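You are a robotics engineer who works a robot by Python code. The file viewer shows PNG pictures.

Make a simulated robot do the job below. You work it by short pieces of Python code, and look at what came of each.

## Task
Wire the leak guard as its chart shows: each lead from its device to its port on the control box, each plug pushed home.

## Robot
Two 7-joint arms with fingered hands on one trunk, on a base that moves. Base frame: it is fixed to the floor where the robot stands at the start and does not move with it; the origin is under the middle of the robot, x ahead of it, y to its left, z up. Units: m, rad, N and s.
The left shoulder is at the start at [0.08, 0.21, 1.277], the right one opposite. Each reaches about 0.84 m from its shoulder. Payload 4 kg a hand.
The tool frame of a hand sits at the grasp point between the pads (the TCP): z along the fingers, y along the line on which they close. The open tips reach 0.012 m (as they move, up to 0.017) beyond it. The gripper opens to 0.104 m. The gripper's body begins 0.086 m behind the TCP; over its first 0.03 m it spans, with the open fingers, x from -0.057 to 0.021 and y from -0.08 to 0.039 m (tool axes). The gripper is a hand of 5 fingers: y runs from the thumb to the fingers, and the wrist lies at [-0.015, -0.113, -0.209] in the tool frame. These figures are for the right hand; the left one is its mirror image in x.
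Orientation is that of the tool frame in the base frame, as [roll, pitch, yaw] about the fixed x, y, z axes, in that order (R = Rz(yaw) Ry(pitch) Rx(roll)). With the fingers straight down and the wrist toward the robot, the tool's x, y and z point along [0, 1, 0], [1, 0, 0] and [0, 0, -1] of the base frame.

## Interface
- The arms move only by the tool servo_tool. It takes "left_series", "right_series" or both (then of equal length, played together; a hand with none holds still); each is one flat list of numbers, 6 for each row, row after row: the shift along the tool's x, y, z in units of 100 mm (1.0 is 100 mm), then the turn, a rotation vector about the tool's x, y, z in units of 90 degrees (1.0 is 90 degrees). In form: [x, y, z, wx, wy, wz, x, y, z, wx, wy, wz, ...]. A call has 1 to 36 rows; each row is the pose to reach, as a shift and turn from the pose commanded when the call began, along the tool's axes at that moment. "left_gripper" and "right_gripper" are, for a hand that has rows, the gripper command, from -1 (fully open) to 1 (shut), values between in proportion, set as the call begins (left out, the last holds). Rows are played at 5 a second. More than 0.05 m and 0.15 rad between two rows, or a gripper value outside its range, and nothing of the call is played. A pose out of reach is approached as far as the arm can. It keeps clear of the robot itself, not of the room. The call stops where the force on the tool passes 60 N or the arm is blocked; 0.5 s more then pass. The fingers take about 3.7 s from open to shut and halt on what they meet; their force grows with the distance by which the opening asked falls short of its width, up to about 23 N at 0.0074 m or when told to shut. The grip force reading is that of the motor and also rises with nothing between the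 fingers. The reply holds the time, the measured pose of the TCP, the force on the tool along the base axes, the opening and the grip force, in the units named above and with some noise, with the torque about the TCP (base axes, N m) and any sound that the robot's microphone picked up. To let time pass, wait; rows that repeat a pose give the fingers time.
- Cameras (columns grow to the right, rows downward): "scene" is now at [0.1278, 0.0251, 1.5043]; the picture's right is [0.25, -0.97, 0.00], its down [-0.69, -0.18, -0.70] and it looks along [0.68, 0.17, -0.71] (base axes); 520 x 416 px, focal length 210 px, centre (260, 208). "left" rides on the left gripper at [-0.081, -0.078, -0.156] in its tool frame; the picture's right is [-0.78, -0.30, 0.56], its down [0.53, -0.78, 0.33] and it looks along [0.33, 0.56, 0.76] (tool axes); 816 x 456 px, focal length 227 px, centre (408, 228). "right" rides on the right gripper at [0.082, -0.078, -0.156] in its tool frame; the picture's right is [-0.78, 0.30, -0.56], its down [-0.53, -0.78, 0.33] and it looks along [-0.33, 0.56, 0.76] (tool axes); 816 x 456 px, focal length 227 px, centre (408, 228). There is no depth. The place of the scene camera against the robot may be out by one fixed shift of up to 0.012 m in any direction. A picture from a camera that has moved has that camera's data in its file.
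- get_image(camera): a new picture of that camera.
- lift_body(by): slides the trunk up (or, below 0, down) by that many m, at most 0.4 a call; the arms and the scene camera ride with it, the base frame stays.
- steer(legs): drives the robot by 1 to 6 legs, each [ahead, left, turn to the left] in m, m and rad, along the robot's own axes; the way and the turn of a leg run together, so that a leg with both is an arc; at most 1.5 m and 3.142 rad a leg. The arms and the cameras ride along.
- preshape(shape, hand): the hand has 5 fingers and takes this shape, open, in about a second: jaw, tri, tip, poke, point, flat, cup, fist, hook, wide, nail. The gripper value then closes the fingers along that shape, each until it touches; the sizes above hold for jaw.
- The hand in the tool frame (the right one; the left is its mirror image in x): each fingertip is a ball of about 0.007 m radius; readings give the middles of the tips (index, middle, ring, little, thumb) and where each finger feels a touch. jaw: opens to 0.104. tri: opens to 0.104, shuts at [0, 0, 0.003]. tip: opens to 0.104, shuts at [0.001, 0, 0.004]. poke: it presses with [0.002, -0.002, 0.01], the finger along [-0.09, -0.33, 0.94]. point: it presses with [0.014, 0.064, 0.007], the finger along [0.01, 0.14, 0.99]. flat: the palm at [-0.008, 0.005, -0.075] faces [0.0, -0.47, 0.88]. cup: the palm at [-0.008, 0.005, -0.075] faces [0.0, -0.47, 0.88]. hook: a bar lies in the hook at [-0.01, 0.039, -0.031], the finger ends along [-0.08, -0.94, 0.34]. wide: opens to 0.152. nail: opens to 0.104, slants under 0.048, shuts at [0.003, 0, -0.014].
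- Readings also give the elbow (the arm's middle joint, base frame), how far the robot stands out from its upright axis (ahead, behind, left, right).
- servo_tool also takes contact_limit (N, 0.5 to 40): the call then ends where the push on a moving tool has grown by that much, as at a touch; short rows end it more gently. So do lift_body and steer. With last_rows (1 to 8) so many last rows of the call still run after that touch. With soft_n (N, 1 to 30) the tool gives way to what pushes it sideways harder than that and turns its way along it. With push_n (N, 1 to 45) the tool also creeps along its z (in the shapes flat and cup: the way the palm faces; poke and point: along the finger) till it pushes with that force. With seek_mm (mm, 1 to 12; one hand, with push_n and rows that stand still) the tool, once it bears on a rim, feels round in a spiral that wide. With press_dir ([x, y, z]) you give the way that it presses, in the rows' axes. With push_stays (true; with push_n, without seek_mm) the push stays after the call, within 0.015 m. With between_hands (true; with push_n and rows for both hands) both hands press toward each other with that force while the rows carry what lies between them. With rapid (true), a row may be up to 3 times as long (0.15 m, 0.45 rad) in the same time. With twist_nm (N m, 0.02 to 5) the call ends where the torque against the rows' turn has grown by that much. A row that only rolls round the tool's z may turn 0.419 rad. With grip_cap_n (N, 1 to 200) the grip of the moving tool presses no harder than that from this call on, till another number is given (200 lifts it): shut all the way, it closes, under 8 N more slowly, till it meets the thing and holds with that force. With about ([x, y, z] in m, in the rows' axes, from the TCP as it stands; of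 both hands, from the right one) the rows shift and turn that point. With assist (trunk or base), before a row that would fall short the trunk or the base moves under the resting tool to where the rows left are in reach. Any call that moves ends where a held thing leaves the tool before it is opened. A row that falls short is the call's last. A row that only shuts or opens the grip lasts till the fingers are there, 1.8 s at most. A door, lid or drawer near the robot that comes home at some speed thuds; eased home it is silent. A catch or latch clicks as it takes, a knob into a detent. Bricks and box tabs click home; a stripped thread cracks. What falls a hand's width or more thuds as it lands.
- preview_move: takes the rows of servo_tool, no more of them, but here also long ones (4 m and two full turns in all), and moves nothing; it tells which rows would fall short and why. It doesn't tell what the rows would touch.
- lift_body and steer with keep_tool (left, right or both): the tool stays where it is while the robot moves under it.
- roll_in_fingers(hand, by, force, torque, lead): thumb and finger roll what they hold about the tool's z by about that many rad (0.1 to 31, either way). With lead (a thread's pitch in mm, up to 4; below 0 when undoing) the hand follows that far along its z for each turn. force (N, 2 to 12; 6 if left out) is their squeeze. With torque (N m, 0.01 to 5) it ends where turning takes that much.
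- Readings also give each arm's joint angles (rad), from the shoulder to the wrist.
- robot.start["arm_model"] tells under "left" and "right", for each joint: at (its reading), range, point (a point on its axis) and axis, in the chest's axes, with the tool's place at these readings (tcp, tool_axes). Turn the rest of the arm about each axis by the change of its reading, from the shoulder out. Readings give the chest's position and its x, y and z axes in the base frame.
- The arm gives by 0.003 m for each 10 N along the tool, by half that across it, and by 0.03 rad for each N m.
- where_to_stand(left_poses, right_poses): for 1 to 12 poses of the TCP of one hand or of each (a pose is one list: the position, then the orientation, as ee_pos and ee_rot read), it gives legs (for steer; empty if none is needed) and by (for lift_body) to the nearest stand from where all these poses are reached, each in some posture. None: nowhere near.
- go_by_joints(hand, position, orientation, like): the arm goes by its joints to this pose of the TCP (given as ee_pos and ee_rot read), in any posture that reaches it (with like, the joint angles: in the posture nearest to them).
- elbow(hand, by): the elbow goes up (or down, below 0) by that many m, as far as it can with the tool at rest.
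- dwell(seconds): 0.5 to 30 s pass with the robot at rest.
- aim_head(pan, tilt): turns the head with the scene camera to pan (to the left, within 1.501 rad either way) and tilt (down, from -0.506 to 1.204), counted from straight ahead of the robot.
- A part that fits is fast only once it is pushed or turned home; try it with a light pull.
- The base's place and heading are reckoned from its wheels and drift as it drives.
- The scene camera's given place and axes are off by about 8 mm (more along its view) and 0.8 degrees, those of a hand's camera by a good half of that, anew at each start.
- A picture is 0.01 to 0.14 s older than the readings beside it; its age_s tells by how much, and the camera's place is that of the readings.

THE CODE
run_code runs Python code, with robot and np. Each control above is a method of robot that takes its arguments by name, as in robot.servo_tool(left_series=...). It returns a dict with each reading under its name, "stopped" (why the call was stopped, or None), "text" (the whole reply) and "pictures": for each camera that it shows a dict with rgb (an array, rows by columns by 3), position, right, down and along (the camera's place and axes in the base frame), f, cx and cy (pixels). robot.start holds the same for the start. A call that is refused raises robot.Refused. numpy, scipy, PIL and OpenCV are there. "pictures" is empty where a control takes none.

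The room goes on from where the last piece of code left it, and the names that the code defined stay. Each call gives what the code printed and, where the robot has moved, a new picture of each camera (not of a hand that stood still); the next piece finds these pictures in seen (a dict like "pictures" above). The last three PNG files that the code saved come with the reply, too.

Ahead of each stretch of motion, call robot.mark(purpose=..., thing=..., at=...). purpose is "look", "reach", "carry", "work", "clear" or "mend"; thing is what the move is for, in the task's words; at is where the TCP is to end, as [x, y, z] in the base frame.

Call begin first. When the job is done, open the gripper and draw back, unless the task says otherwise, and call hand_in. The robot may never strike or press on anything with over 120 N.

Request:
begin()

```text
The code runs in /workdir/runs/start0.
clock: 0.0
left_ee_pos: [0.4881, 0.3224, 1.2214]
left_ee_rot: [-3.14, 0.0, 1.572]
left_force: [0.2, -0.7, -0.9]
left_moment: [0.01, -0.01, 0.0]
left_width: 0.1038
left_grip_force: 0.0
left_shape: jaw
left_fingertips: [[-0.0056, 0.0585, 0.0027], [0.0111, 0.0597, 0.0041], [0.0271, 0.0596, 0.0], [0.043, 0.0571, -0.0194], [-0.0004, -0.0587, 0.0017]]
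left_joint angles: [0.859, 1.258, -0.531, 1.758, 0.916, -2.014, 0.295]
left_elbow: [0.2532, 0.4301, 1.1699]
right_ee_pos: [0.4239, -0.0536, 1.2939]
right_ee_rot: [-3.141, 0.0, 1.571]
right_force: [-0.6, 0.0, -0.4]
right_moment: [0.04, 0.01, 0.01]
right_width: 0.1037
right_grip_force: 0.0
right_shape: jaw
right_fingertips: [[0.0061, 0.0581, 0.0025], [-0.0109, 0.0592, 0.0037], [-0.028, 0.0588, 0.0003], [-0.0432, 0.0568, -0.0193], [0.0009, -0.0592, 0.0021]]
right_joint angles: [0.386, 1.899, -0.923, 1.765, 1.356, -2.014, 1.281]
right_elbow: [0.3432, -0.3351, 1.3625]
trunk travel left (down, up): [-0.652, 0.188]
robot x, y, heading: [0.0016, -0.0015, -0.0]
stands out: [0.563, 0.27, 0.502, 0.403]
chest position: [0.0031, 0.0016, 1.2778]
chest axes: [[1.0, 0.0, -0.0027], [0.0, 1.0, -0.0007], [0.0027, 0.0007, 1.0]]
head pan, tilt: [0.251, 0.792]
at 0 s; pictures: scene, right, left
```

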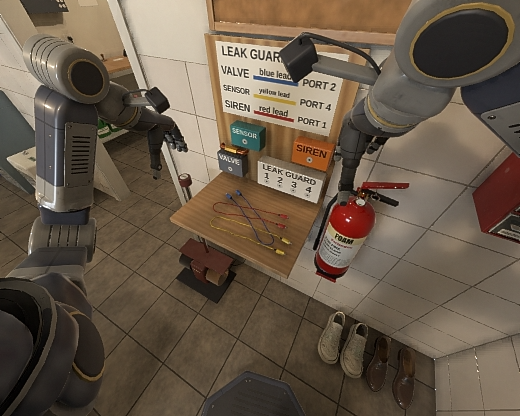

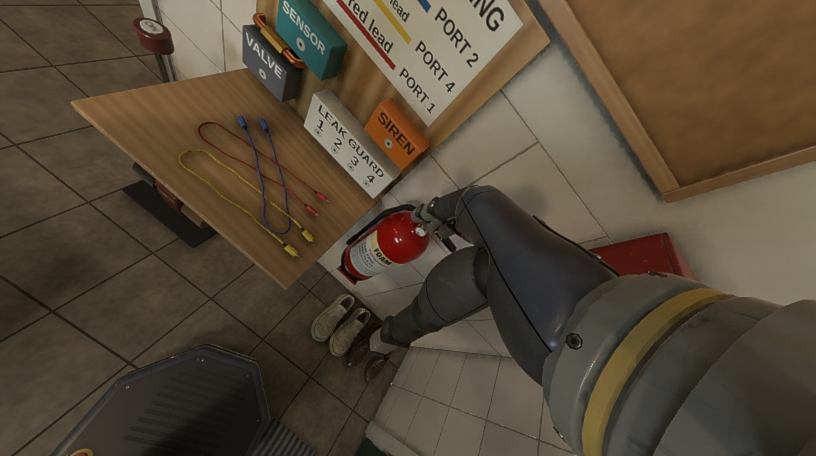

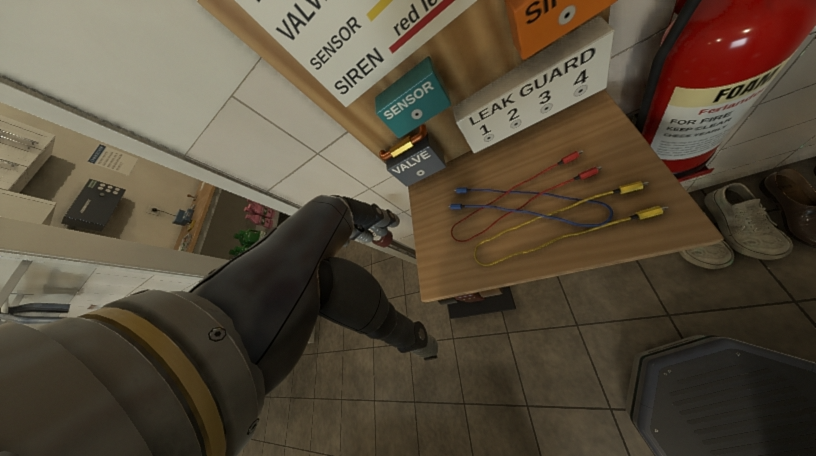

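```python
import cv2, json
from PIL import Image
print(robot.start.keys())
P0=robot.start['pictures']
for k,v in P0.items():
    print(k,{a:(np.round(b,4).tolist() if a!='rgb' else b.shape) for a,b in v.items()})
def crop(p,box,s,name):
    im=p['rgb'] if isinstance(p,dict) else p
    x0,y0,x1,y1=box
    c=cv2.resize(np.ascontiguousarray(im[y0:y1,x0:x1]),None,fx=s,fy=s,interpolation=cv2.INTER_CUBIC)
    Image.fromarray(c).save(name)
crop(P0['scene'],(160,20,380,290),4,'a.png')
crop(P0['right'],(160,0,460,300),4,'b.png')
crop(P0['left'],(370,0,730,310),4,'c.png')
print(robot.start['arm_model'])
print([m for m in dir(robot) if not m.startswith('_')])
```

```text
dict_keys(['stopped', 'text', 'clock', 'left_ee_pos', 'left_ee_rot', 'left_force', 'left_moment', 'left_width', 'left_grip_force', 'left_shape', 'left_fingertips', 'left_joint angles', 'left_elbow', 'right_ee_pos', 'right_ee_rot', 'right_force', 'right_moment', 'right_width', 'right_grip_force', 'right_shape', 'right_fingertips', 'right_joint angles', 'right_elbow', 'trunk travel left (down, up)', 'robot x, y, heading', 'stands out', 'chest position', 'chest axes', 'head pan, tilt', 'pictures', 'arm_model'])
scene {'position': [0.1278, 0.0251, 1.5043], 'right': [0.2479, -0.9688, 0.0], 'down': [-0.6916, -0.177, -0.7003], 'along': [0.6784, 0.1736, -0.7139], 'f': 210.3, 'cx': 260.0, 'cy': 208.0, 'age_s': 0.024, 'rgb': (416, 520, 3)}
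right {'position': [0.3467, 0.028, 1.449], 'right': [0.2956, -0.7761, 0.5569], 'down': [-0.7767, -0.5347, -0.3329], 'along': [0.5562, -0.3342, -0.7609], 'f': 227.0, 'cx': 408.0, 'cy': 228.0, 'age_s': 0.045, 'rgb': (456, 816, 3)}
left {'position': [0.4104, 0.2421, 1.376], 'right': [-0.2975, -0.7773, -0.5543], 'down': [-0.7773, 0.5343, -0.3321], 'along': [0.5543, 0.332, -0.7632], 'f': 227.0, 'cx': 408.0, 'cy': 228.0, 'age_s': 0.044, 'rgb': (456, 816, 3)}
{'left': {'at': [0.8587, 1.25908, -0.53093, 1.75824, 0.91665, -2.01463, 0.29496], 'range': [[-1.8675, 1.8675], [-1.15192, 2.16421], [-2.56563, 2.56563], [0.03491, 2.56563], [-2.86234, 2.86234], [-2.00713, 2.00713], [-3.00197, 3.00197]], 'point': [[0.0764, 0.209, 0.0705], [0.0766, 0.2091, 0.0005], [0.1326, 0.274, -0.0269], [0.2523, 0.4279, -0.1073], [0.2791, 0.389, -0.0214], [0.3665, 0.3353, 0.1549], [0.4088, 0.3354, 0.0992]], 'axis': [[-0.0027, -0.0007, 1.0], [0.757, -0.6534, 0.0016], [-0.6227, -0.7208, 0.3045], [0.5527, -0.6807, -0.4809], [-0.4282, 0.2631, -0.8645], [-0.2312, -0.9567, -0.1767], [-0.6051, -0.0009, 0.7961]], 'slides': [False, False, False, False, False, False, False], 'tcp': [0.4808, 0.3205, -0.0538], 'tool_axes': [[-0.0003, 1.0, 0.0008], [1.0, 0.0003, 0.0042], [0.0042, 0.0008, -1.0]]}, 'right': {'at': [0.38519, 1.89944, -0.92293, 1.76505, 1.35595, -2.01446, 1.28055], 'range': [[-1.8675, 1.8675], [-1.15192, 2.16421], [-2.56563, 2.56563], [0.03491, 2.56563], [-2.86234, 2.86234], [-2.00713, 2.00713], [-3.00197, 3.00197]], 'point': [[0.0764, -0.211, 0.0702], [0.0766, -0.2109, 0.0002], [0.1554, -0.2429, 0.0294], [0.3371, -0.3339, 0.0862], [0.3143, -0.247, 0.1254], [0.3033, -0.0705, 0.2272], [0.3457, -0.0705, 0.1714]], 'axis': [[0.0027, 0.0007, -1.0], [-0.3757, -0.9267, -0.0017], [0.8763, -0.3558, 0.3248], [-0.4672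, -0.4632, 0.7531], [-0.0539, 0.8651, 0.4986], [0.7626, -0.2867, 0.5798], [0.6053, 0.0003, -0.796]], 'slides': [False, False, False, False, False, False, False], 'tcp': [0.4177, -0.0554, 0.0184], 'tool_axes': [[0.0002, 1.0, 0.0006], [1.0, -0.0002, 0.0044], [0.0044, 0.0006, -1.0]]}}
['Refused', 'start']
at 0 s; pictures: a.png, b.png, c.png
```

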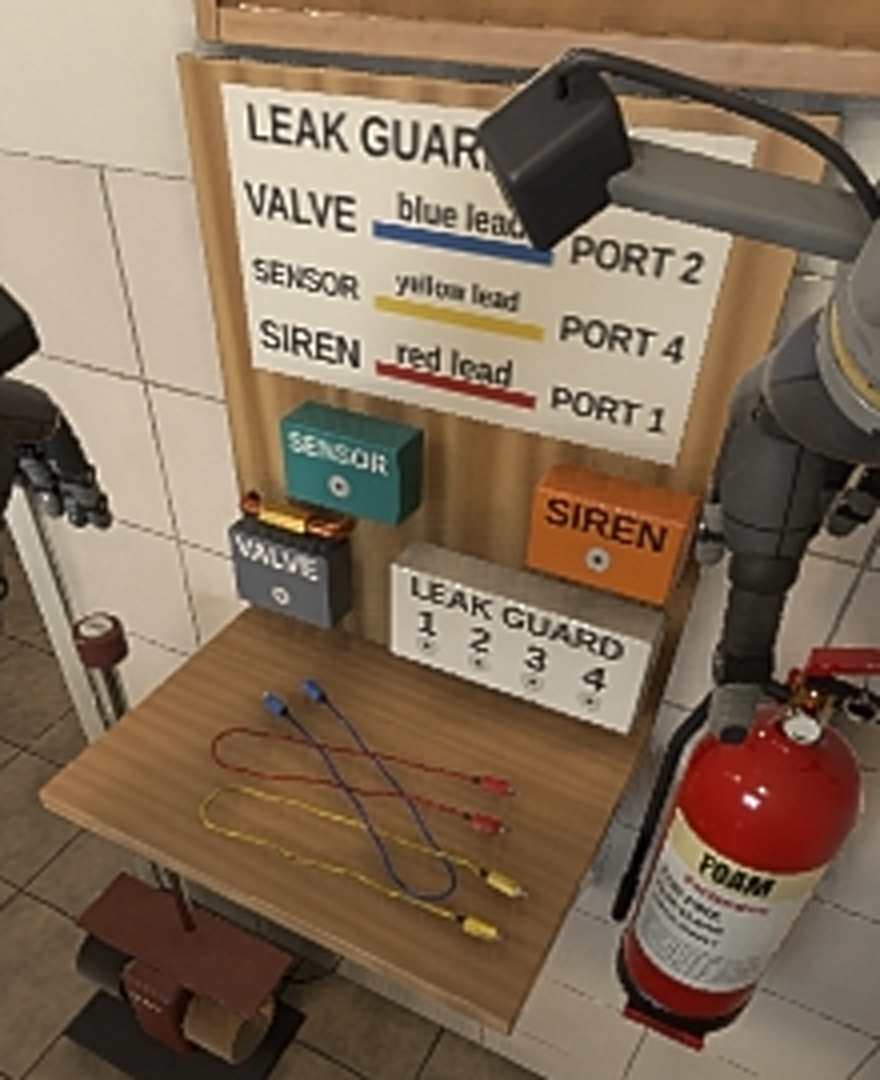

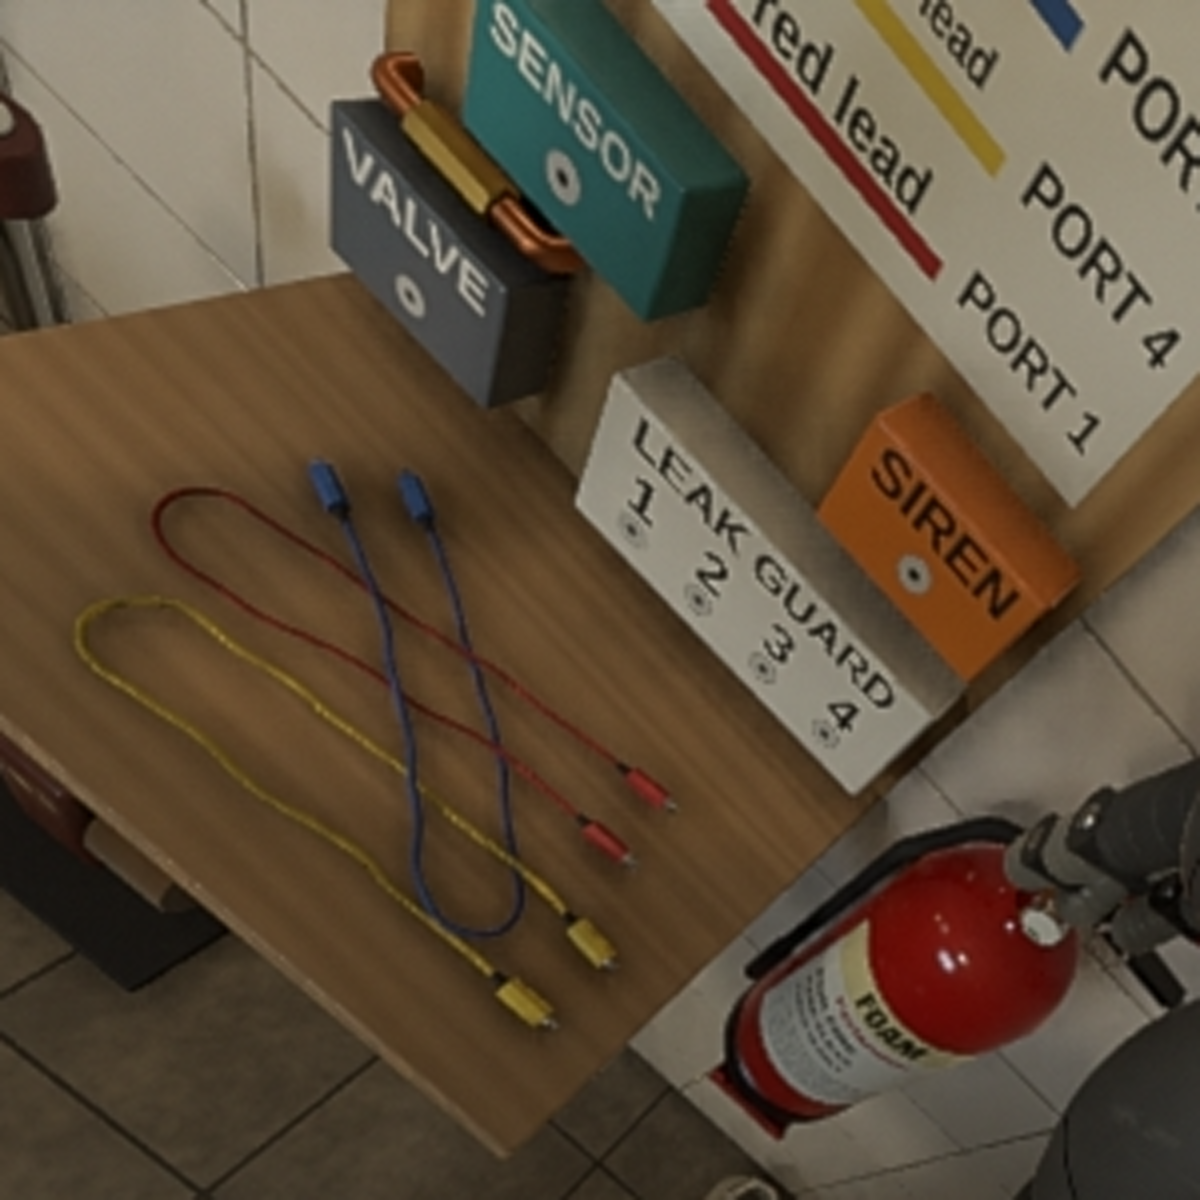

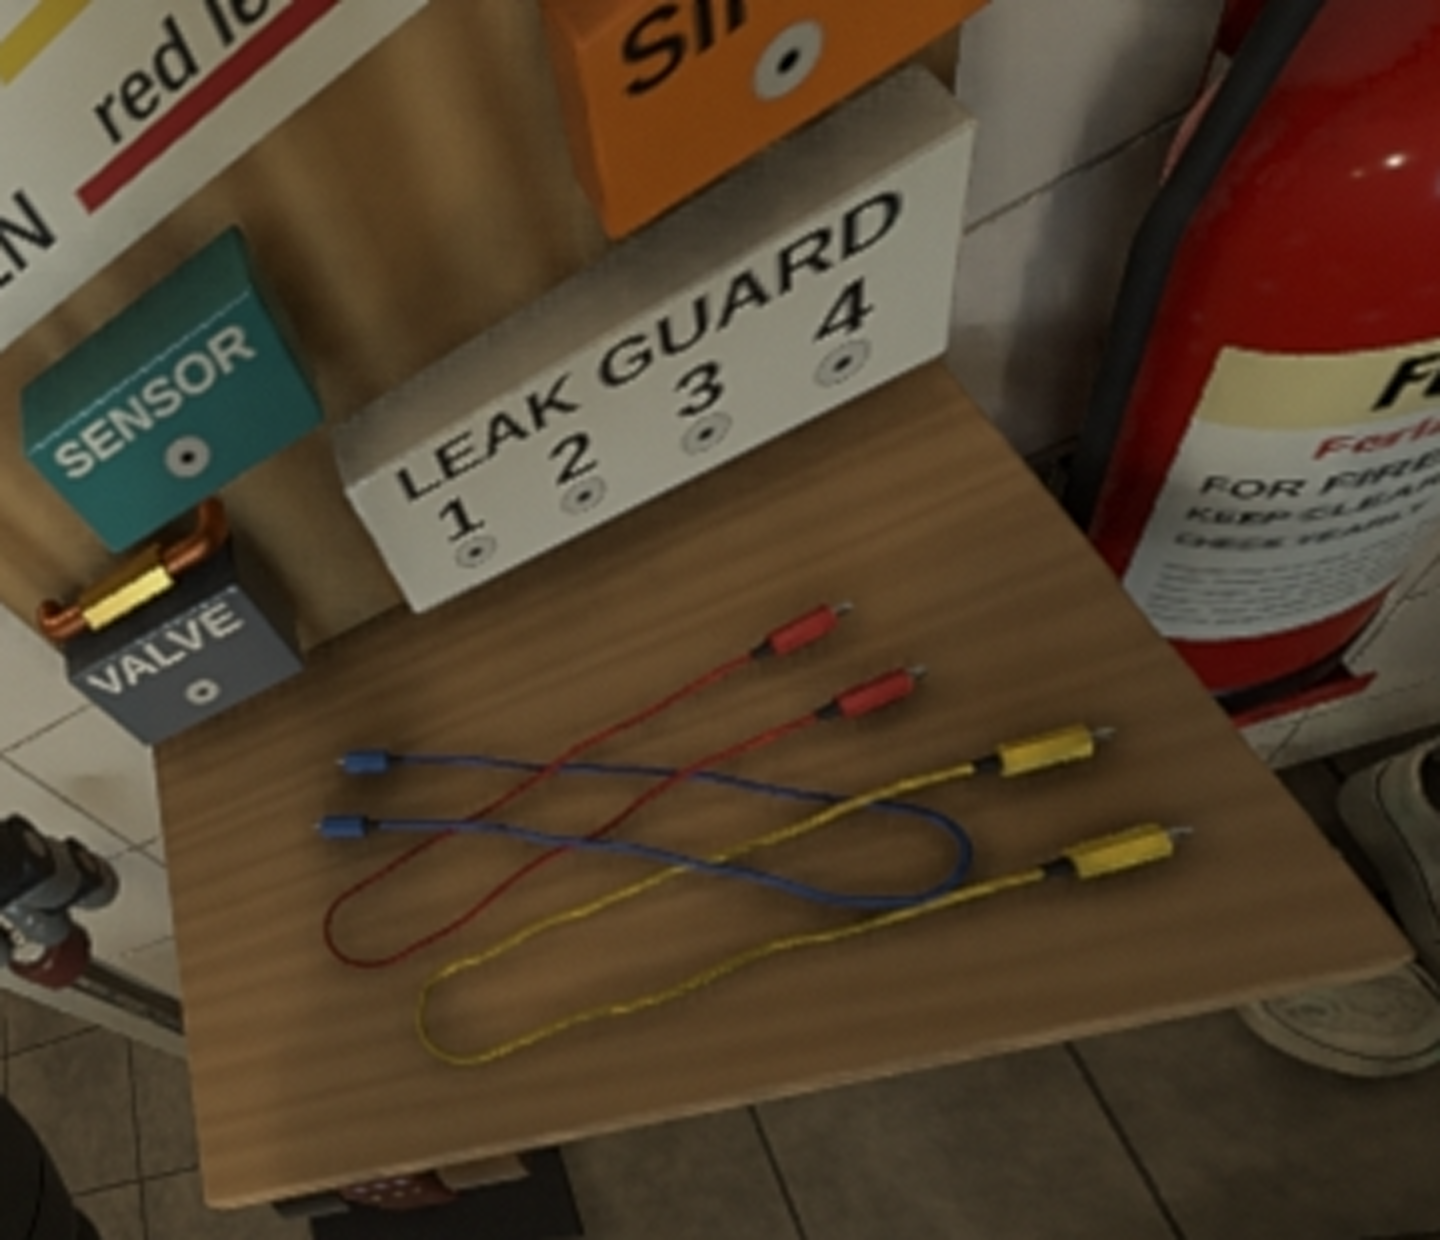

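```python
from scipy.spatial.transform import Rotation as Rot
from scipy.optimize import least_squares
np.set_printoptions(precision=4,suppress=True,linewidth=160)
def ray(p,uv):
    d=np.array(p['along'])+np.array(p['right'])*(uv[0]-p['cx'])/p['f']+np.array(p['down'])*(uv[1]-p['cy'])/p['f']
    return np.array(p['position']),d/np.linalg.norm(d)
def proj(p,X):
    d=np.array(X)-np.array(p['position'])
    z=d@np.array(p['along'])
    return np.stack([p['cx']+p['f']*(d@np.array(p['right']))/z,p['cy']+p['f']*(d@np.array(p['down']))/z],-1)
def tri(obs):
    A=np.zeros((3,3));b=np.zeros(3)
    for p,uv in obs:
        o,d=ray(p,uv);M=np.eye(3)-np.outer(d,d);A+=M;b+=M@o
    X=np.linalg.solve(A,b)
    return X,[np.round(proj(p,X)-uv,1).tolist() for p,uv in obs]
def onz(p,uv,z):
    o,d=ray(p,uv);return o+d*(z-o[2])/d[2]
S=lambda u,v:(P0['scene'],np.array([160+u/4,20+v/4]))
Rr=lambda u,v:(P0['right'],np.array([160+u/4,v/4]))
L=lambda u,v:(P0['left'],np.array([370+u/4,v/4]))
F0={
'sensor':[S(339,486),Rr(563,178),L(187,457)],
'valve':[S(281,596),Rr(410,296),L(202,691)],
'siren':[S(598,559),Rr(914,575),L(788,61)],
'p1':[S(428,646),Rr(632,529),L(475,552)],
'p2':[S(479,663),Rr(698,600),L(584,496)],
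'p3':[S(532,682),Rr(763,668),L(706,434)],
'p4':[S(590,701),Rr(825,734),L(842,363)],
'blueA':[S(274,704),Rr(327,487),L(343,826)],
'blueB':[S(315,692),Rr(415,496),L(366,762)],
'redA':[S(493,786),Rr(647,788),L(803,629)],
'redB':[S(486,823),Rr(606,842),L(875,694)],
'yelA':[S(504,884),Rr(591,943),L(1046,752)],
'yelB':[S(481,929),Rr(525,1002),L(1121,851)],
'shelfFR':[S(508,1028),Rr(503,1155),L(1412,958)],
'boxTL':[S(392,564),Rr(614,377),L(347,489)],
'boxBL':[S(391,653),Rr(576,503),L(418,612)],
'boxBR':[S(629,733),Rr(853,794),L(945,354)],
'boxTR':[S(648,644),Rr(934,721),L(974,121)],
}
X0={}
for k,o in F0.items():
    X,r=tri(o);X0[k]=X;print(k,X,r, tri(o[1:])[0])
```

```text
sensor [0.8382 0.2576 1.0975] [[2.5, 2.4], [-4.6, -6.0], [-1.2, -1.9]] [0.8655 0.2588 1.0741]
valve [0.8521 0.3376 0.9479] [[2.3, 1.8], [-4.7, -4.9], [-0.6, -1.3]] [0.8876 0.3465 0.9086]
siren [0.7634 0.0056 1.1042] [[2.5, 2.3], [-3.8, -4.8], [1.5, -4.4]] [ 0.7888 -0.0092  1.0797]
p1 [0.804  0.1589 0.9501] [[2.1, 1.8], [-3.9, -3.9], [0.1, -2.0]] [0.8341 0.1547 0.9131]
p2 [0.7862 0.1017 0.9532] [[2.2, 1.8], [-3.8, -4.0], [0.6, -2.2]] [0.816  0.0931 0.915 ]
p3 [0.77   0.0449 0.9543] [[2.4, 1.7], [-4.0, -3.8], [1.0, -2.5]] [0.7997 0.0314 0.9155]
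p4 [ 0.7555 -0.0125  0.9545] [[2.3, 1.7], [-3.5, -3.8], [1.7, -2.8]] [ 0.7835 -0.0299  0.9161]
blueA [0.7323 0.3069 0.8977] [[2.5, 1.8], [-5.7, -5.0], [0.0, -1.3]] [0.7634 0.3155 0.8475]
blueB [0.7683 0.2753 0.8915] [[2.1, 1.7], [-4.6, -4.0], [-0.1, -1.5]] [0.7977 0.2802 0.8476]
redA [0.6746 0.0621 0.9002] [[2.7, 1.5], [-4.5, -3.8], [1.3, -1.7]] [0.6974 0.0496 0.8569]
redB [0.626  0.062  0.9003] [[2.3, 1.7], [-4.3, -3.7], [1.6, -2.3]] [0.6437 0.0506 0.858 ]
yelA [0.5651 0.0354 0.8972] [[2.3, 1.7], [-4.4, -3.5], [2.0, -2.5]] [0.5773 0.0226 0.8567]
yelB [0.5157 0.0465 0.8976] [[2.4, 1.7], [-4.7, -3.5], [2.1, -2.1]] [0.5239 0.0348 0.8593]
shelfFR [0.4424 0.0105 0.8844] [[2.7, 1.5], [-4.3, -3.6], [3.3, -1.0]] [ 0.4453 -0.0029  0.8485]
boxTL [0.8179 0.2005 1.0325] [[2.3, 2.2], [-4.1, -5.4], [-0.1, -1.9]] [0.8481 0.199  1.0016]
boxBL [0.8148 0.2003 0.925 ] [[2.4, 1.5], [-4.4, -3.9], [-0.1, -1.5]] [0.8473 0.1986 0.885 ]
boxBR [ 0.7452 -0.0536  0.9301] [[1.9, 1.9], [-3.3, -3.3], [2.1, -3.8]] [ 0.7723 -0.0736  0.8889]
boxTR [ 0.7445 -0.0528  1.0404] [[3.2, 1.9], [-4.7, -4.9], [3.3, -4.4]] [ 0.7777 -0.0778  1.0028]
at 0 s; pictures: none, as the robot has not moved
```

```python
def stack(cam,n=6):
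    ims=[];p=None
    for i in range(n):
        r=robot.get_image(camera=cam);p=r['pictures'][cam];ims.append(p['rgb'].astype(np.float32))
    p=dict(p);p['rgb']=np.clip(np.mean(ims,0)+0.5,0,255).astype(np.uint8);p['reply']={k:v for k,v in r.items() if k!='pictures'}
    return p
A0={c:stack(c) for c in ['scene','left','right']}
print(A0['left']['reply'])
for c in A0: print(c,A0[c]['position'],A0[c]['along'],A0[c]['right'])
crop(A0['scene'],(0,0,520,416),3,'a.png')
crop(A0['right'],(0,0,520,456),3,'b.png')
crop(A0['left'],(296,0,816,456),3,'c.png')
```

```text
{'stopped': None, 'text': 'taken', 'taken': ''}
scene [0.1278 0.0251 1.5043] [ 0.6784  0.1736 -0.7139] [ 0.2479 -0.9688  0.    ]
left [0.4104 0.2421 1.376 ] [ 0.5543  0.332  -0.7632] [-0.2975 -0.7773 -0.5543]
right [0.3467 0.028  1.449 ] [ 0.5562 -0.3342 -0.7609] [ 0.2956 -0.7761  0.5569]
at 0 s; pictures: a.png, b.png, c.png
```

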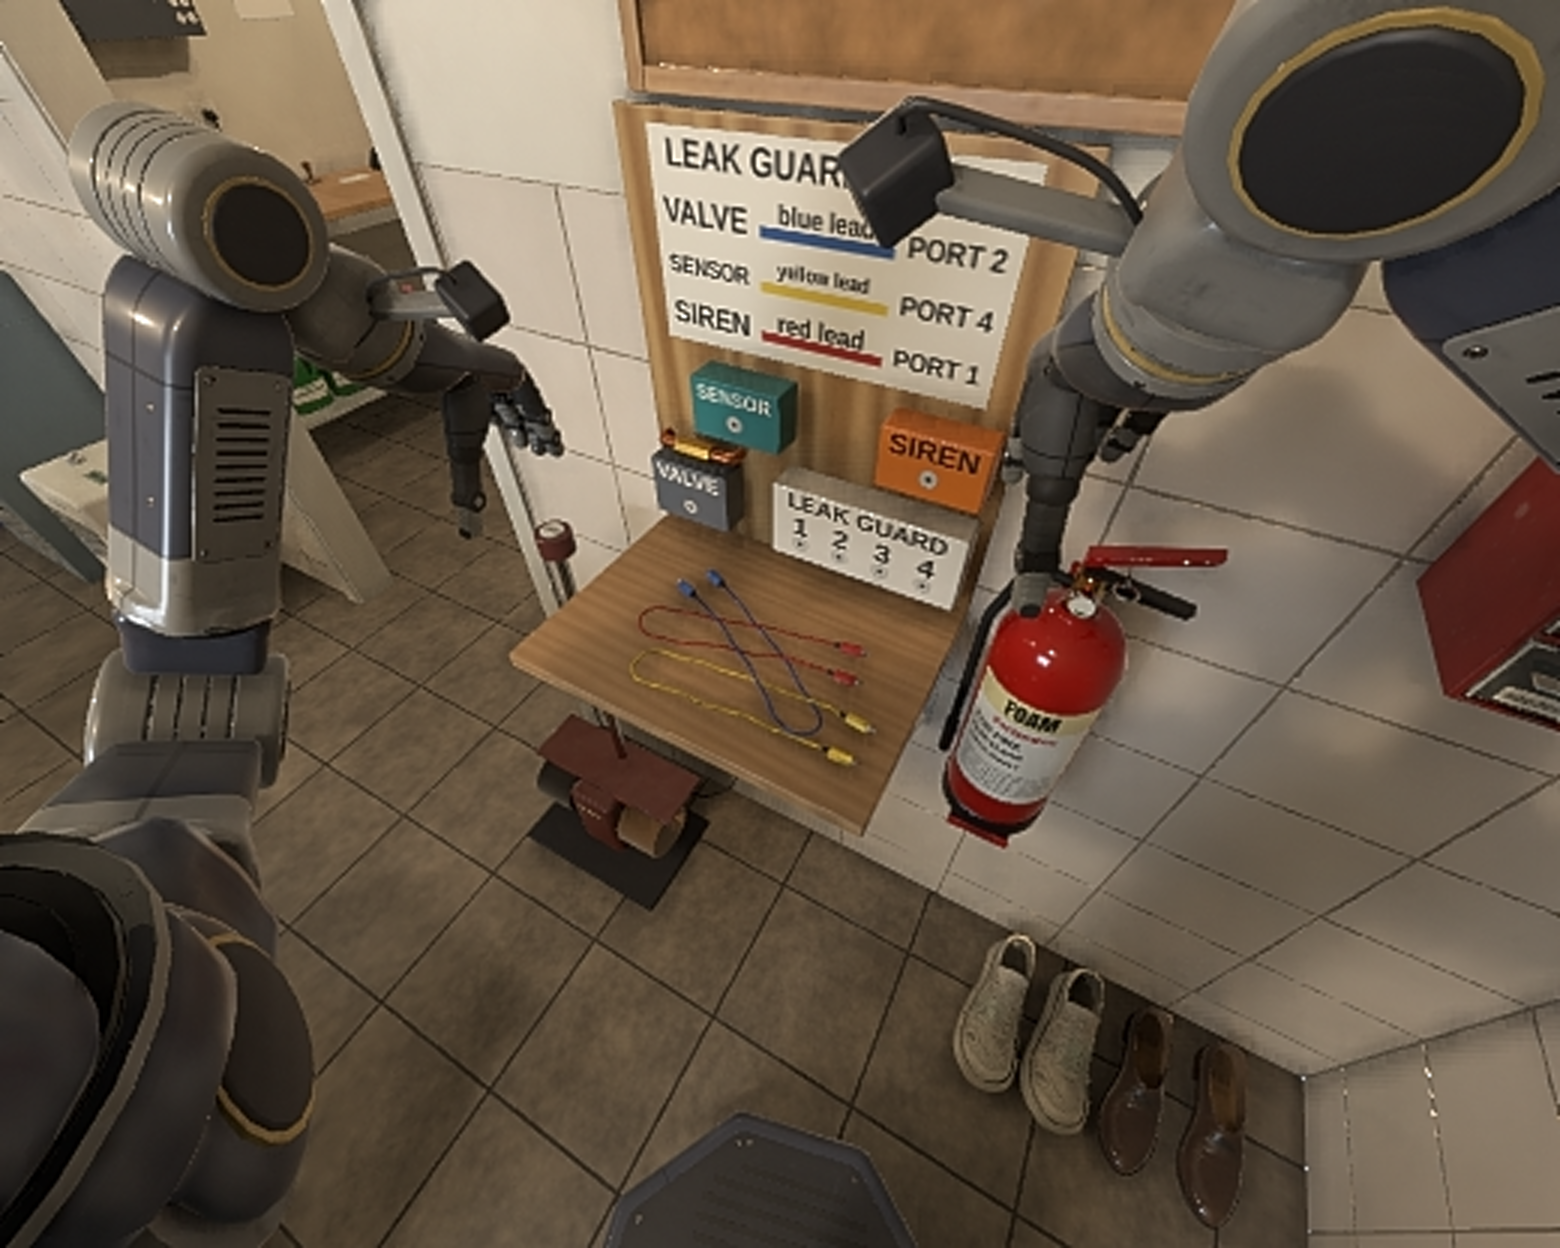

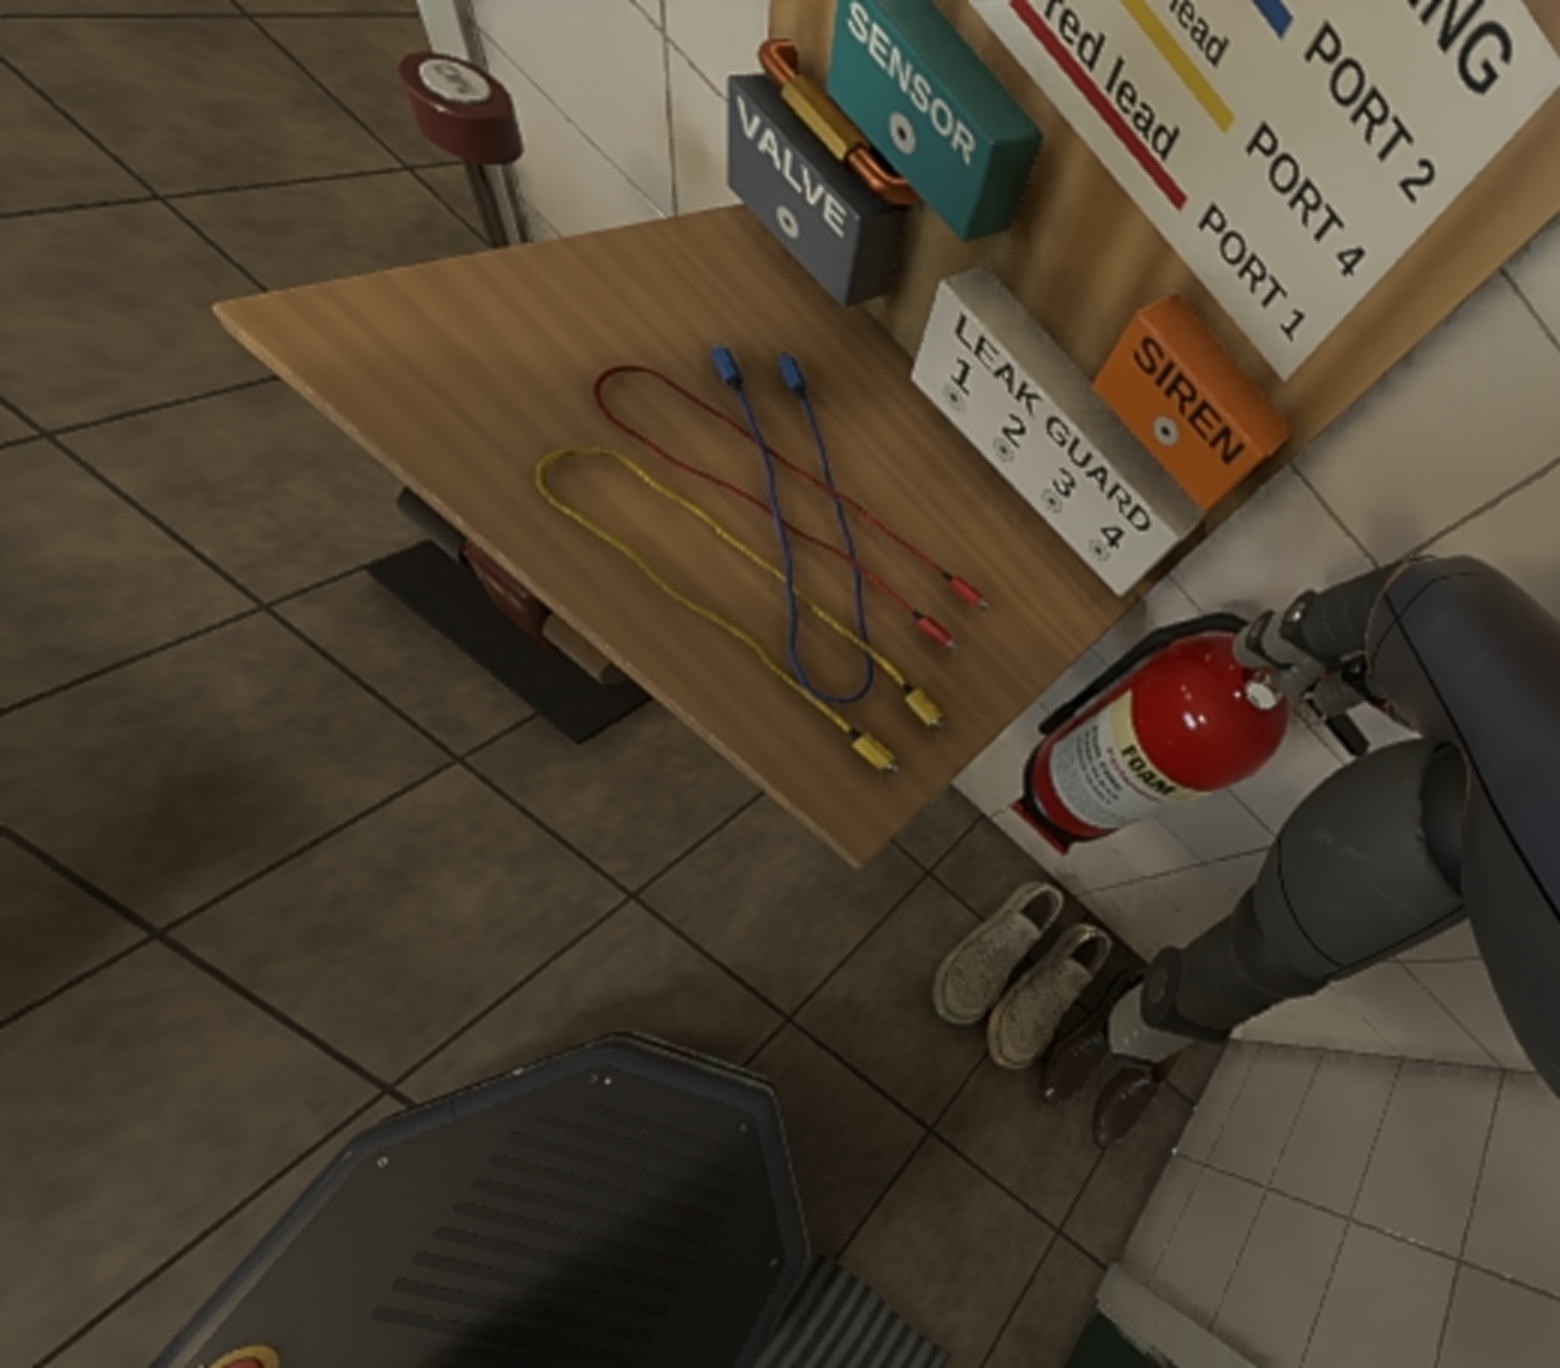

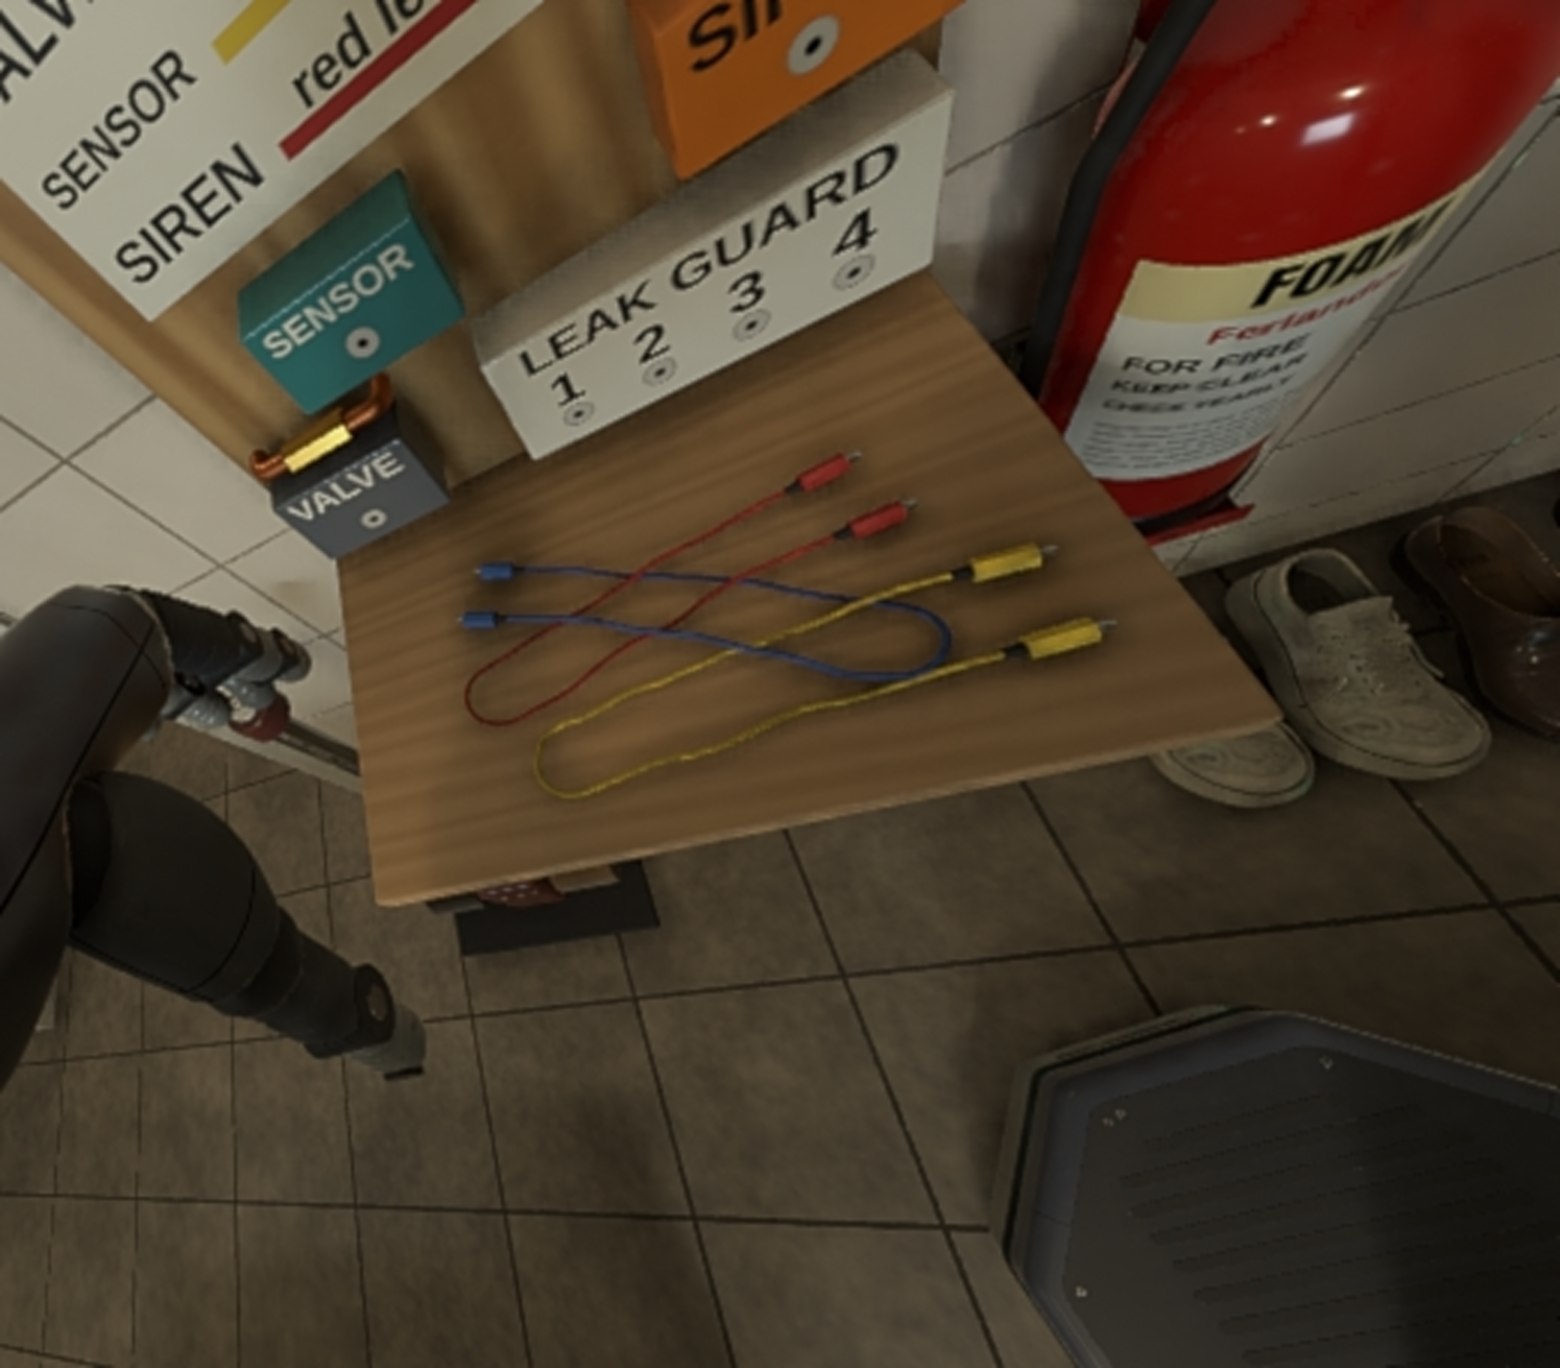

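```python
obs0={k:{c:o[i][1] for i,c in enumerate(['scene','right','left'])} for k,o in F0.items()}
def add3(k,s,r,l):
    obs0[k]={}
    if s: obs0[k]['scene']=np.array(s)/3
    if r: obs0[k]['right']=np.array(r)/3
    if l: obs0[k]['left']=np.array(l)/3+[296,0]
add3('f_matFR',(652,908),(580,744),(659,926))
add3('f_matFL',(527,836),(367,571),(463,955))
add3('f_1',(595,940),(459,759),(636,998))
add3('f_2',(713,1018),(633,895),(844,977))
add3('f_3',(851,1109),(789,1019),(1119,944))
add3('f_4',(497,874),(267,609),(472,1016))
add3('f_5',(383,1004),(157,933),(696,1218))
add3('f_6',(490,1093),(391,1092),(944,1226))
add3('shelfFL',(510,656),(213,303),(377,903))
add3('redbarL',(762,335),None,(284,153))
add3('chartBL',(669,335),None,(150,320))
add3('chartBR',(987,407),(1286,380),None)
def corr(p,e):
    R=np.array([p['right'],p['down'],p['along']]).T
    U,_,V=np.linalg.svd(R);R=U@V
    q=dict(p);R2=R@Rot.from_rotvec(e[3:6]).as_matrix()
    q['position']=np.array(p['position'])+R@e[:3];q['right'],q['down'],q['along']=R2.T
    if len(e)>6:q['f']=p['f']*(1+e[6])
    return q
keys=list(obs0);cams=['scene','right','left']
x0=np.concatenate([np.zeros(21)]+[tri([(P0[c],uv) for c,uv in obs0[k].items()])[0] for k in keys])
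def res(x):
    r=[];Q={}
    for i,c in enumerate(cams):
        e=x[7*i:7*i+7];Q[c]=corr(P0[c],e);s=1 if c=='scene' else .55
        r+=list(e[:3]/(0.007*s))+list(e[3:6]/(0.012*s))+[e[6]/0.003]
    for j,k in enumerate(keys):
        X=x[21+3*j:24+3*j]
        for c,uv in obs0[k].items(): r+=list((proj(Q[c],X)-uv)/0.4)
        if k.startswith('f_'): r.append(X[2]/0.003)
    return np.array(r)
s=least_squares(res,x0,loss='soft_l1')
print(s.cost,len(s.fun))
E={c:s.x[7*i:7*i+7] for i,c in enumerate(cams)}
print(E)
X1={k:s.x[21+3*j:24+3*j] for j,k in enumerate(keys)}
for k in keys: print(k,X1[k],[np.round(proj(corr(P0[c],E[c]),X1[k])-uv,1).tolist() for c,uv in obs0[k].items()])
```

```text
374.86137344486116 203
{'scene': array([ 0.0102,  0.0165, -0.0041,  0.002 ,  0.0057, -0.0038, -0.0005]), 'right': array([-0.0036, -0.0013, -0.0009,  0.0035, -0.0006, -0.0014, -0.0014]), 'left': array([-0.0004, -0.0026,  0.0002,  0.0004,  0.0029,  0.0023, -0.0002])}
sensor [0.8431 0.2553 1.0903] [[0.1, 0.1], [-0.0, -0.1], [0.0, -0.0]]
valve [0.8616 0.3378 0.9349] [[0.1, -0.2], [0.0, 0.0], [0.0, 0.1]]
siren [ 0.7755 -0.0022  1.0915] [[0.1, 0.1], [0.1, -0.3], [0.1, 0.1]]
p1 [0.8161 0.1558 0.9335] [[-0.2, -0.1], [0.0, 0.2], [-0.1, -0.1]]
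p2 [0.7995 0.0967 0.9348] [[-0.1, 0.1], [0.0, -0.0], [-0.0, -0.0]]
p3 [0.7839 0.0376 0.9349] [[0.2, -0.0], [-0.2, 0.0], [-0.0, -0.0]]
p4 [ 0.7694 -0.0219  0.9346] [[0.0, 0.1], [0.0, -0.2], [0.0, 0.0]]
blueA [0.7456 0.3091 0.8748] [[0.2, 0.2], [0.0, -0.2], [0.1, 0.1]]
blueB [0.7797 0.2758 0.8726] [[-0.3, -0.2], [0.0, 0.2], [-0.1, -0.1]]
redA [0.6863 0.0547 0.8772] [[0.6, -0.2], [-0.1, -0.1], [0.0, 0.2]]
redB [0.6352 0.0553 0.8773] [[-0.1, 0.1], [-0.1, 0.0], [-0.0, -0.2]]
yelA [0.5716 0.0277 0.8743] [[-0.2, 0.1], [-0.1, 0.2], [-0.1, -0.3]]
yelB [0.5201 0.0392 0.8752] [[-0.2, -0.0], [-0.0, 0.2], [-0.0, -0.1]]
shelfFR [0.4442 0.0016 0.862 ] [[-0.0, -0.2], [0.6, -0.1], [0.0, 0.5]]
boxTL [0.8282 0.1983 1.02  ] [[-0.1, 0.1], [0.2, -0.4], [0.2, 0.2]]
boxBL [0.8274 0.198  0.9079] [[0.2, -0.3], [-0.1, 0.2], [-0.1, -0.0]]
boxBR [ 0.759  -0.0646  0.9077] [[-0.3, 0.6], [-0.1, 0.2], [-0.1, -0.5]]
boxTR [ 0.7629 -0.0667  1.0196] [[1.7, 0.2], [-0.3, -0.7], [0.1, 0.0]]
f_matFR [0.5764 0.4226 0.0005] [[-0.1, 0.8], [-0.0, -0.1], [-0.0, -0.3]]
f_matFL [ 0.6695  0.7896 -0.0005] [[0.5, -0.2], [-0.0, -0.2], [0.2, 0.5]]
f_1 [0.487  0.5205 0.    ] [[0.0, -0.2], [0.1, 0.2], [-0.2, 0.2]]
f_2 [ 0.4088  0.2195 -0.0005] [[-0.2, -0.3], [-0.1, 0.5], [0.1, -0.4]]
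f_3 [ 0.3317 -0.0826 -0.0006] [[-0.1, -0.4], [0.2, 0.1], [0.0, 0.3]]
f_4 [ 0.564   0.8188 -0.0003] [[-0.8, -0.3], [0.1, -0.1], [0.3, 0.2]]
f_5 [0.1892 0.5991 0.0011] [[35.1, 27.9], [0.0, -0.1], [-0.8, 0.1]]
f_6 [0.1119 0.297  0.0005] [[42.2, 33.0], [-0.5, -1.3], [0.1, -0.2]]
shelfFL [0.5754 0.4995 0.8636] [[-0.5, -1.0], [-0.0, 0.4], [-0.1, -0.2]]
redbarL [0.8889 0.2293 1.19  ] [[-0.0, 0.1], [-0.0, -0.0]]
chartBL [0.9067 0.361  1.1715] [[0.0, -0.2], [0.1, 0.1]]
chartBR [ 0.8075 -0.0487  1.1712] [[-0.1, 0.0], [0.1, 0.0]]
at 0 s; pictures: none, as the robot has not moved
```

```python
del obs0['f_5']['scene'],obs0['f_6']['scene'],obs0['boxTR']['scene']
s=least_squares(res,s.x,loss='soft_l1')
E={c:s.x[7*i:7*i+7] for i,c in enumerate(cams)}
X1={k:s.x[21+3*j:24+3*j] for j,k in enumerate(keys)}
print(s.cost,E)
yaw=np.radians(-14.6)
N=np.array([np.cos(yaw),np.sin(yaw),0]);Lf=np.array([-np.sin(yaw),np.cos(yaw),0]);Z=np.array([0,0,1.])
W=np.array([N,Lf,Z])
for k in keys: print(k,X1[k],W@X1[k])
def ortho(p,c,ex,ey,w,h,res_=0.0005,grid=0.05):
    nx,ny=int(w/res_),int(h/res_)
    a=(np.arange(nx)+.5-nx/2)*res_;b=(np.arange(ny)+.5-ny/2)*res_
    Pn=np.array(c)+a[None,:,None]*ex+b[:,None,None]*ey
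    uv=proj(p,Pn).astype(np.float32)-0.5
    return cv2.remap(p['rgb'],uv[...,0],uv[...,1],cv2.INTER_CUBIC)
c=W.T@np.array([0.62,0.37,0.874])
for cam,f in (('right','a.png'),('left','b.png')):
    Image.fromarray(ortho(corr(A0[cam],E[cam]),c,-Lf,-N,0.56,0.42,0.0004)).save(f)
```

```text
25.63047194260713 {'scene': array([ 0.008 ,  0.013 , -0.0018, -0.0011,  0.0065, -0.0016, -0.0005]), 'right': array([-0.005 , -0.0022, -0.0012,  0.0025, -0.0006, -0.0022, -0.002 ]), 'left': array([ 0.0004, -0.003 , -0.0008, -0.0011,  0.0026,  0.0031,  0.0001])}
sensor [0.8379 0.2545 1.0932] [0.7466 0.4575 1.0932]
valve [0.8566 0.3365 0.9388] [0.7441 0.5415 0.9388]
siren [ 0.7712 -0.0004  1.0941] [0.7464 0.194  1.0941]
p1 [0.8115 0.1562 0.9373] [0.7459 0.3557 0.9373]
p2 [0.7951 0.0976 0.9386] [0.7448 0.2949 0.9386]
p3 [0.7797 0.039  0.9386] [0.7447 0.2343 0.9386]
p4 [ 0.7654 -0.02    0.9382] [0.7457 0.1736 0.9382]
blueA [0.7416 0.3081 0.8793] [0.64   0.4851 0.8793]
blueB [0.7754 0.2751 0.877 ] [0.6811 0.4617 0.877 ]
redA [0.6829 0.056  0.8814] [0.6468 0.2263 0.8814]
redB [0.6321 0.0566 0.8818] [0.5974 0.2141 0.8818]
yelA [0.5691 0.0293 0.8791] [0.5433 0.1718 0.8791]
yelB [0.518  0.0407 0.8802] [0.4911 0.17   0.8802]
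shelfFR [0.4427 0.0037 0.8673] [0.4275 0.1152 0.8673]
boxTL [0.8234 0.1982 1.0233] [0.7468 0.3993 1.0233]
boxBL [0.8228 0.198  0.9118] [0.7463 0.399  0.9118]
boxBR [ 0.7552 -0.0624  0.9114] [0.7466 0.13   0.9114]
boxTR [ 0.7614 -0.0666  1.0198] [0.7536 0.1274 1.0198]
f_matFR [0.5745 0.4235 0.0005] [0.4492 0.5546 0.0005]
f_matFL [ 0.6682  0.7904 -0.0003] [ 0.4474  0.9333 -0.0003]
f_1 [0.4855 0.5215 0.0003] [0.3384 0.6271 0.0003]
f_2 [ 0.4071  0.2205 -0.0001] [ 0.3383  0.316  -0.0001]
f_3 [ 0.3298 -0.0814 -0.0001] [ 0.3396  0.0043 -0.0001]
f_4 [ 0.5624  0.8194 -0.    ] [ 0.3377  0.9347 -0.    ]
f_5 [0.1866 0.5989 0.0006] [0.0296 0.6266 0.0006]
f_6 [ 0.1087  0.2961 -0.0009] [ 0.0305  0.314  -0.0009]
shelfFL [0.5732 0.4974 0.8674] [0.4293 0.6258 0.8674]
redbarL [0.8846 0.2287 1.1912] [0.7983 0.4443 1.1912]
chartBL [0.9042 0.3599 1.1722] [0.7842 0.5762 1.1722]
chartBR [ 0.8051 -0.0468  1.172 ] [0.7909 0.1577 1.172 ]
at 0 s; pictures: a.png, b.png
```

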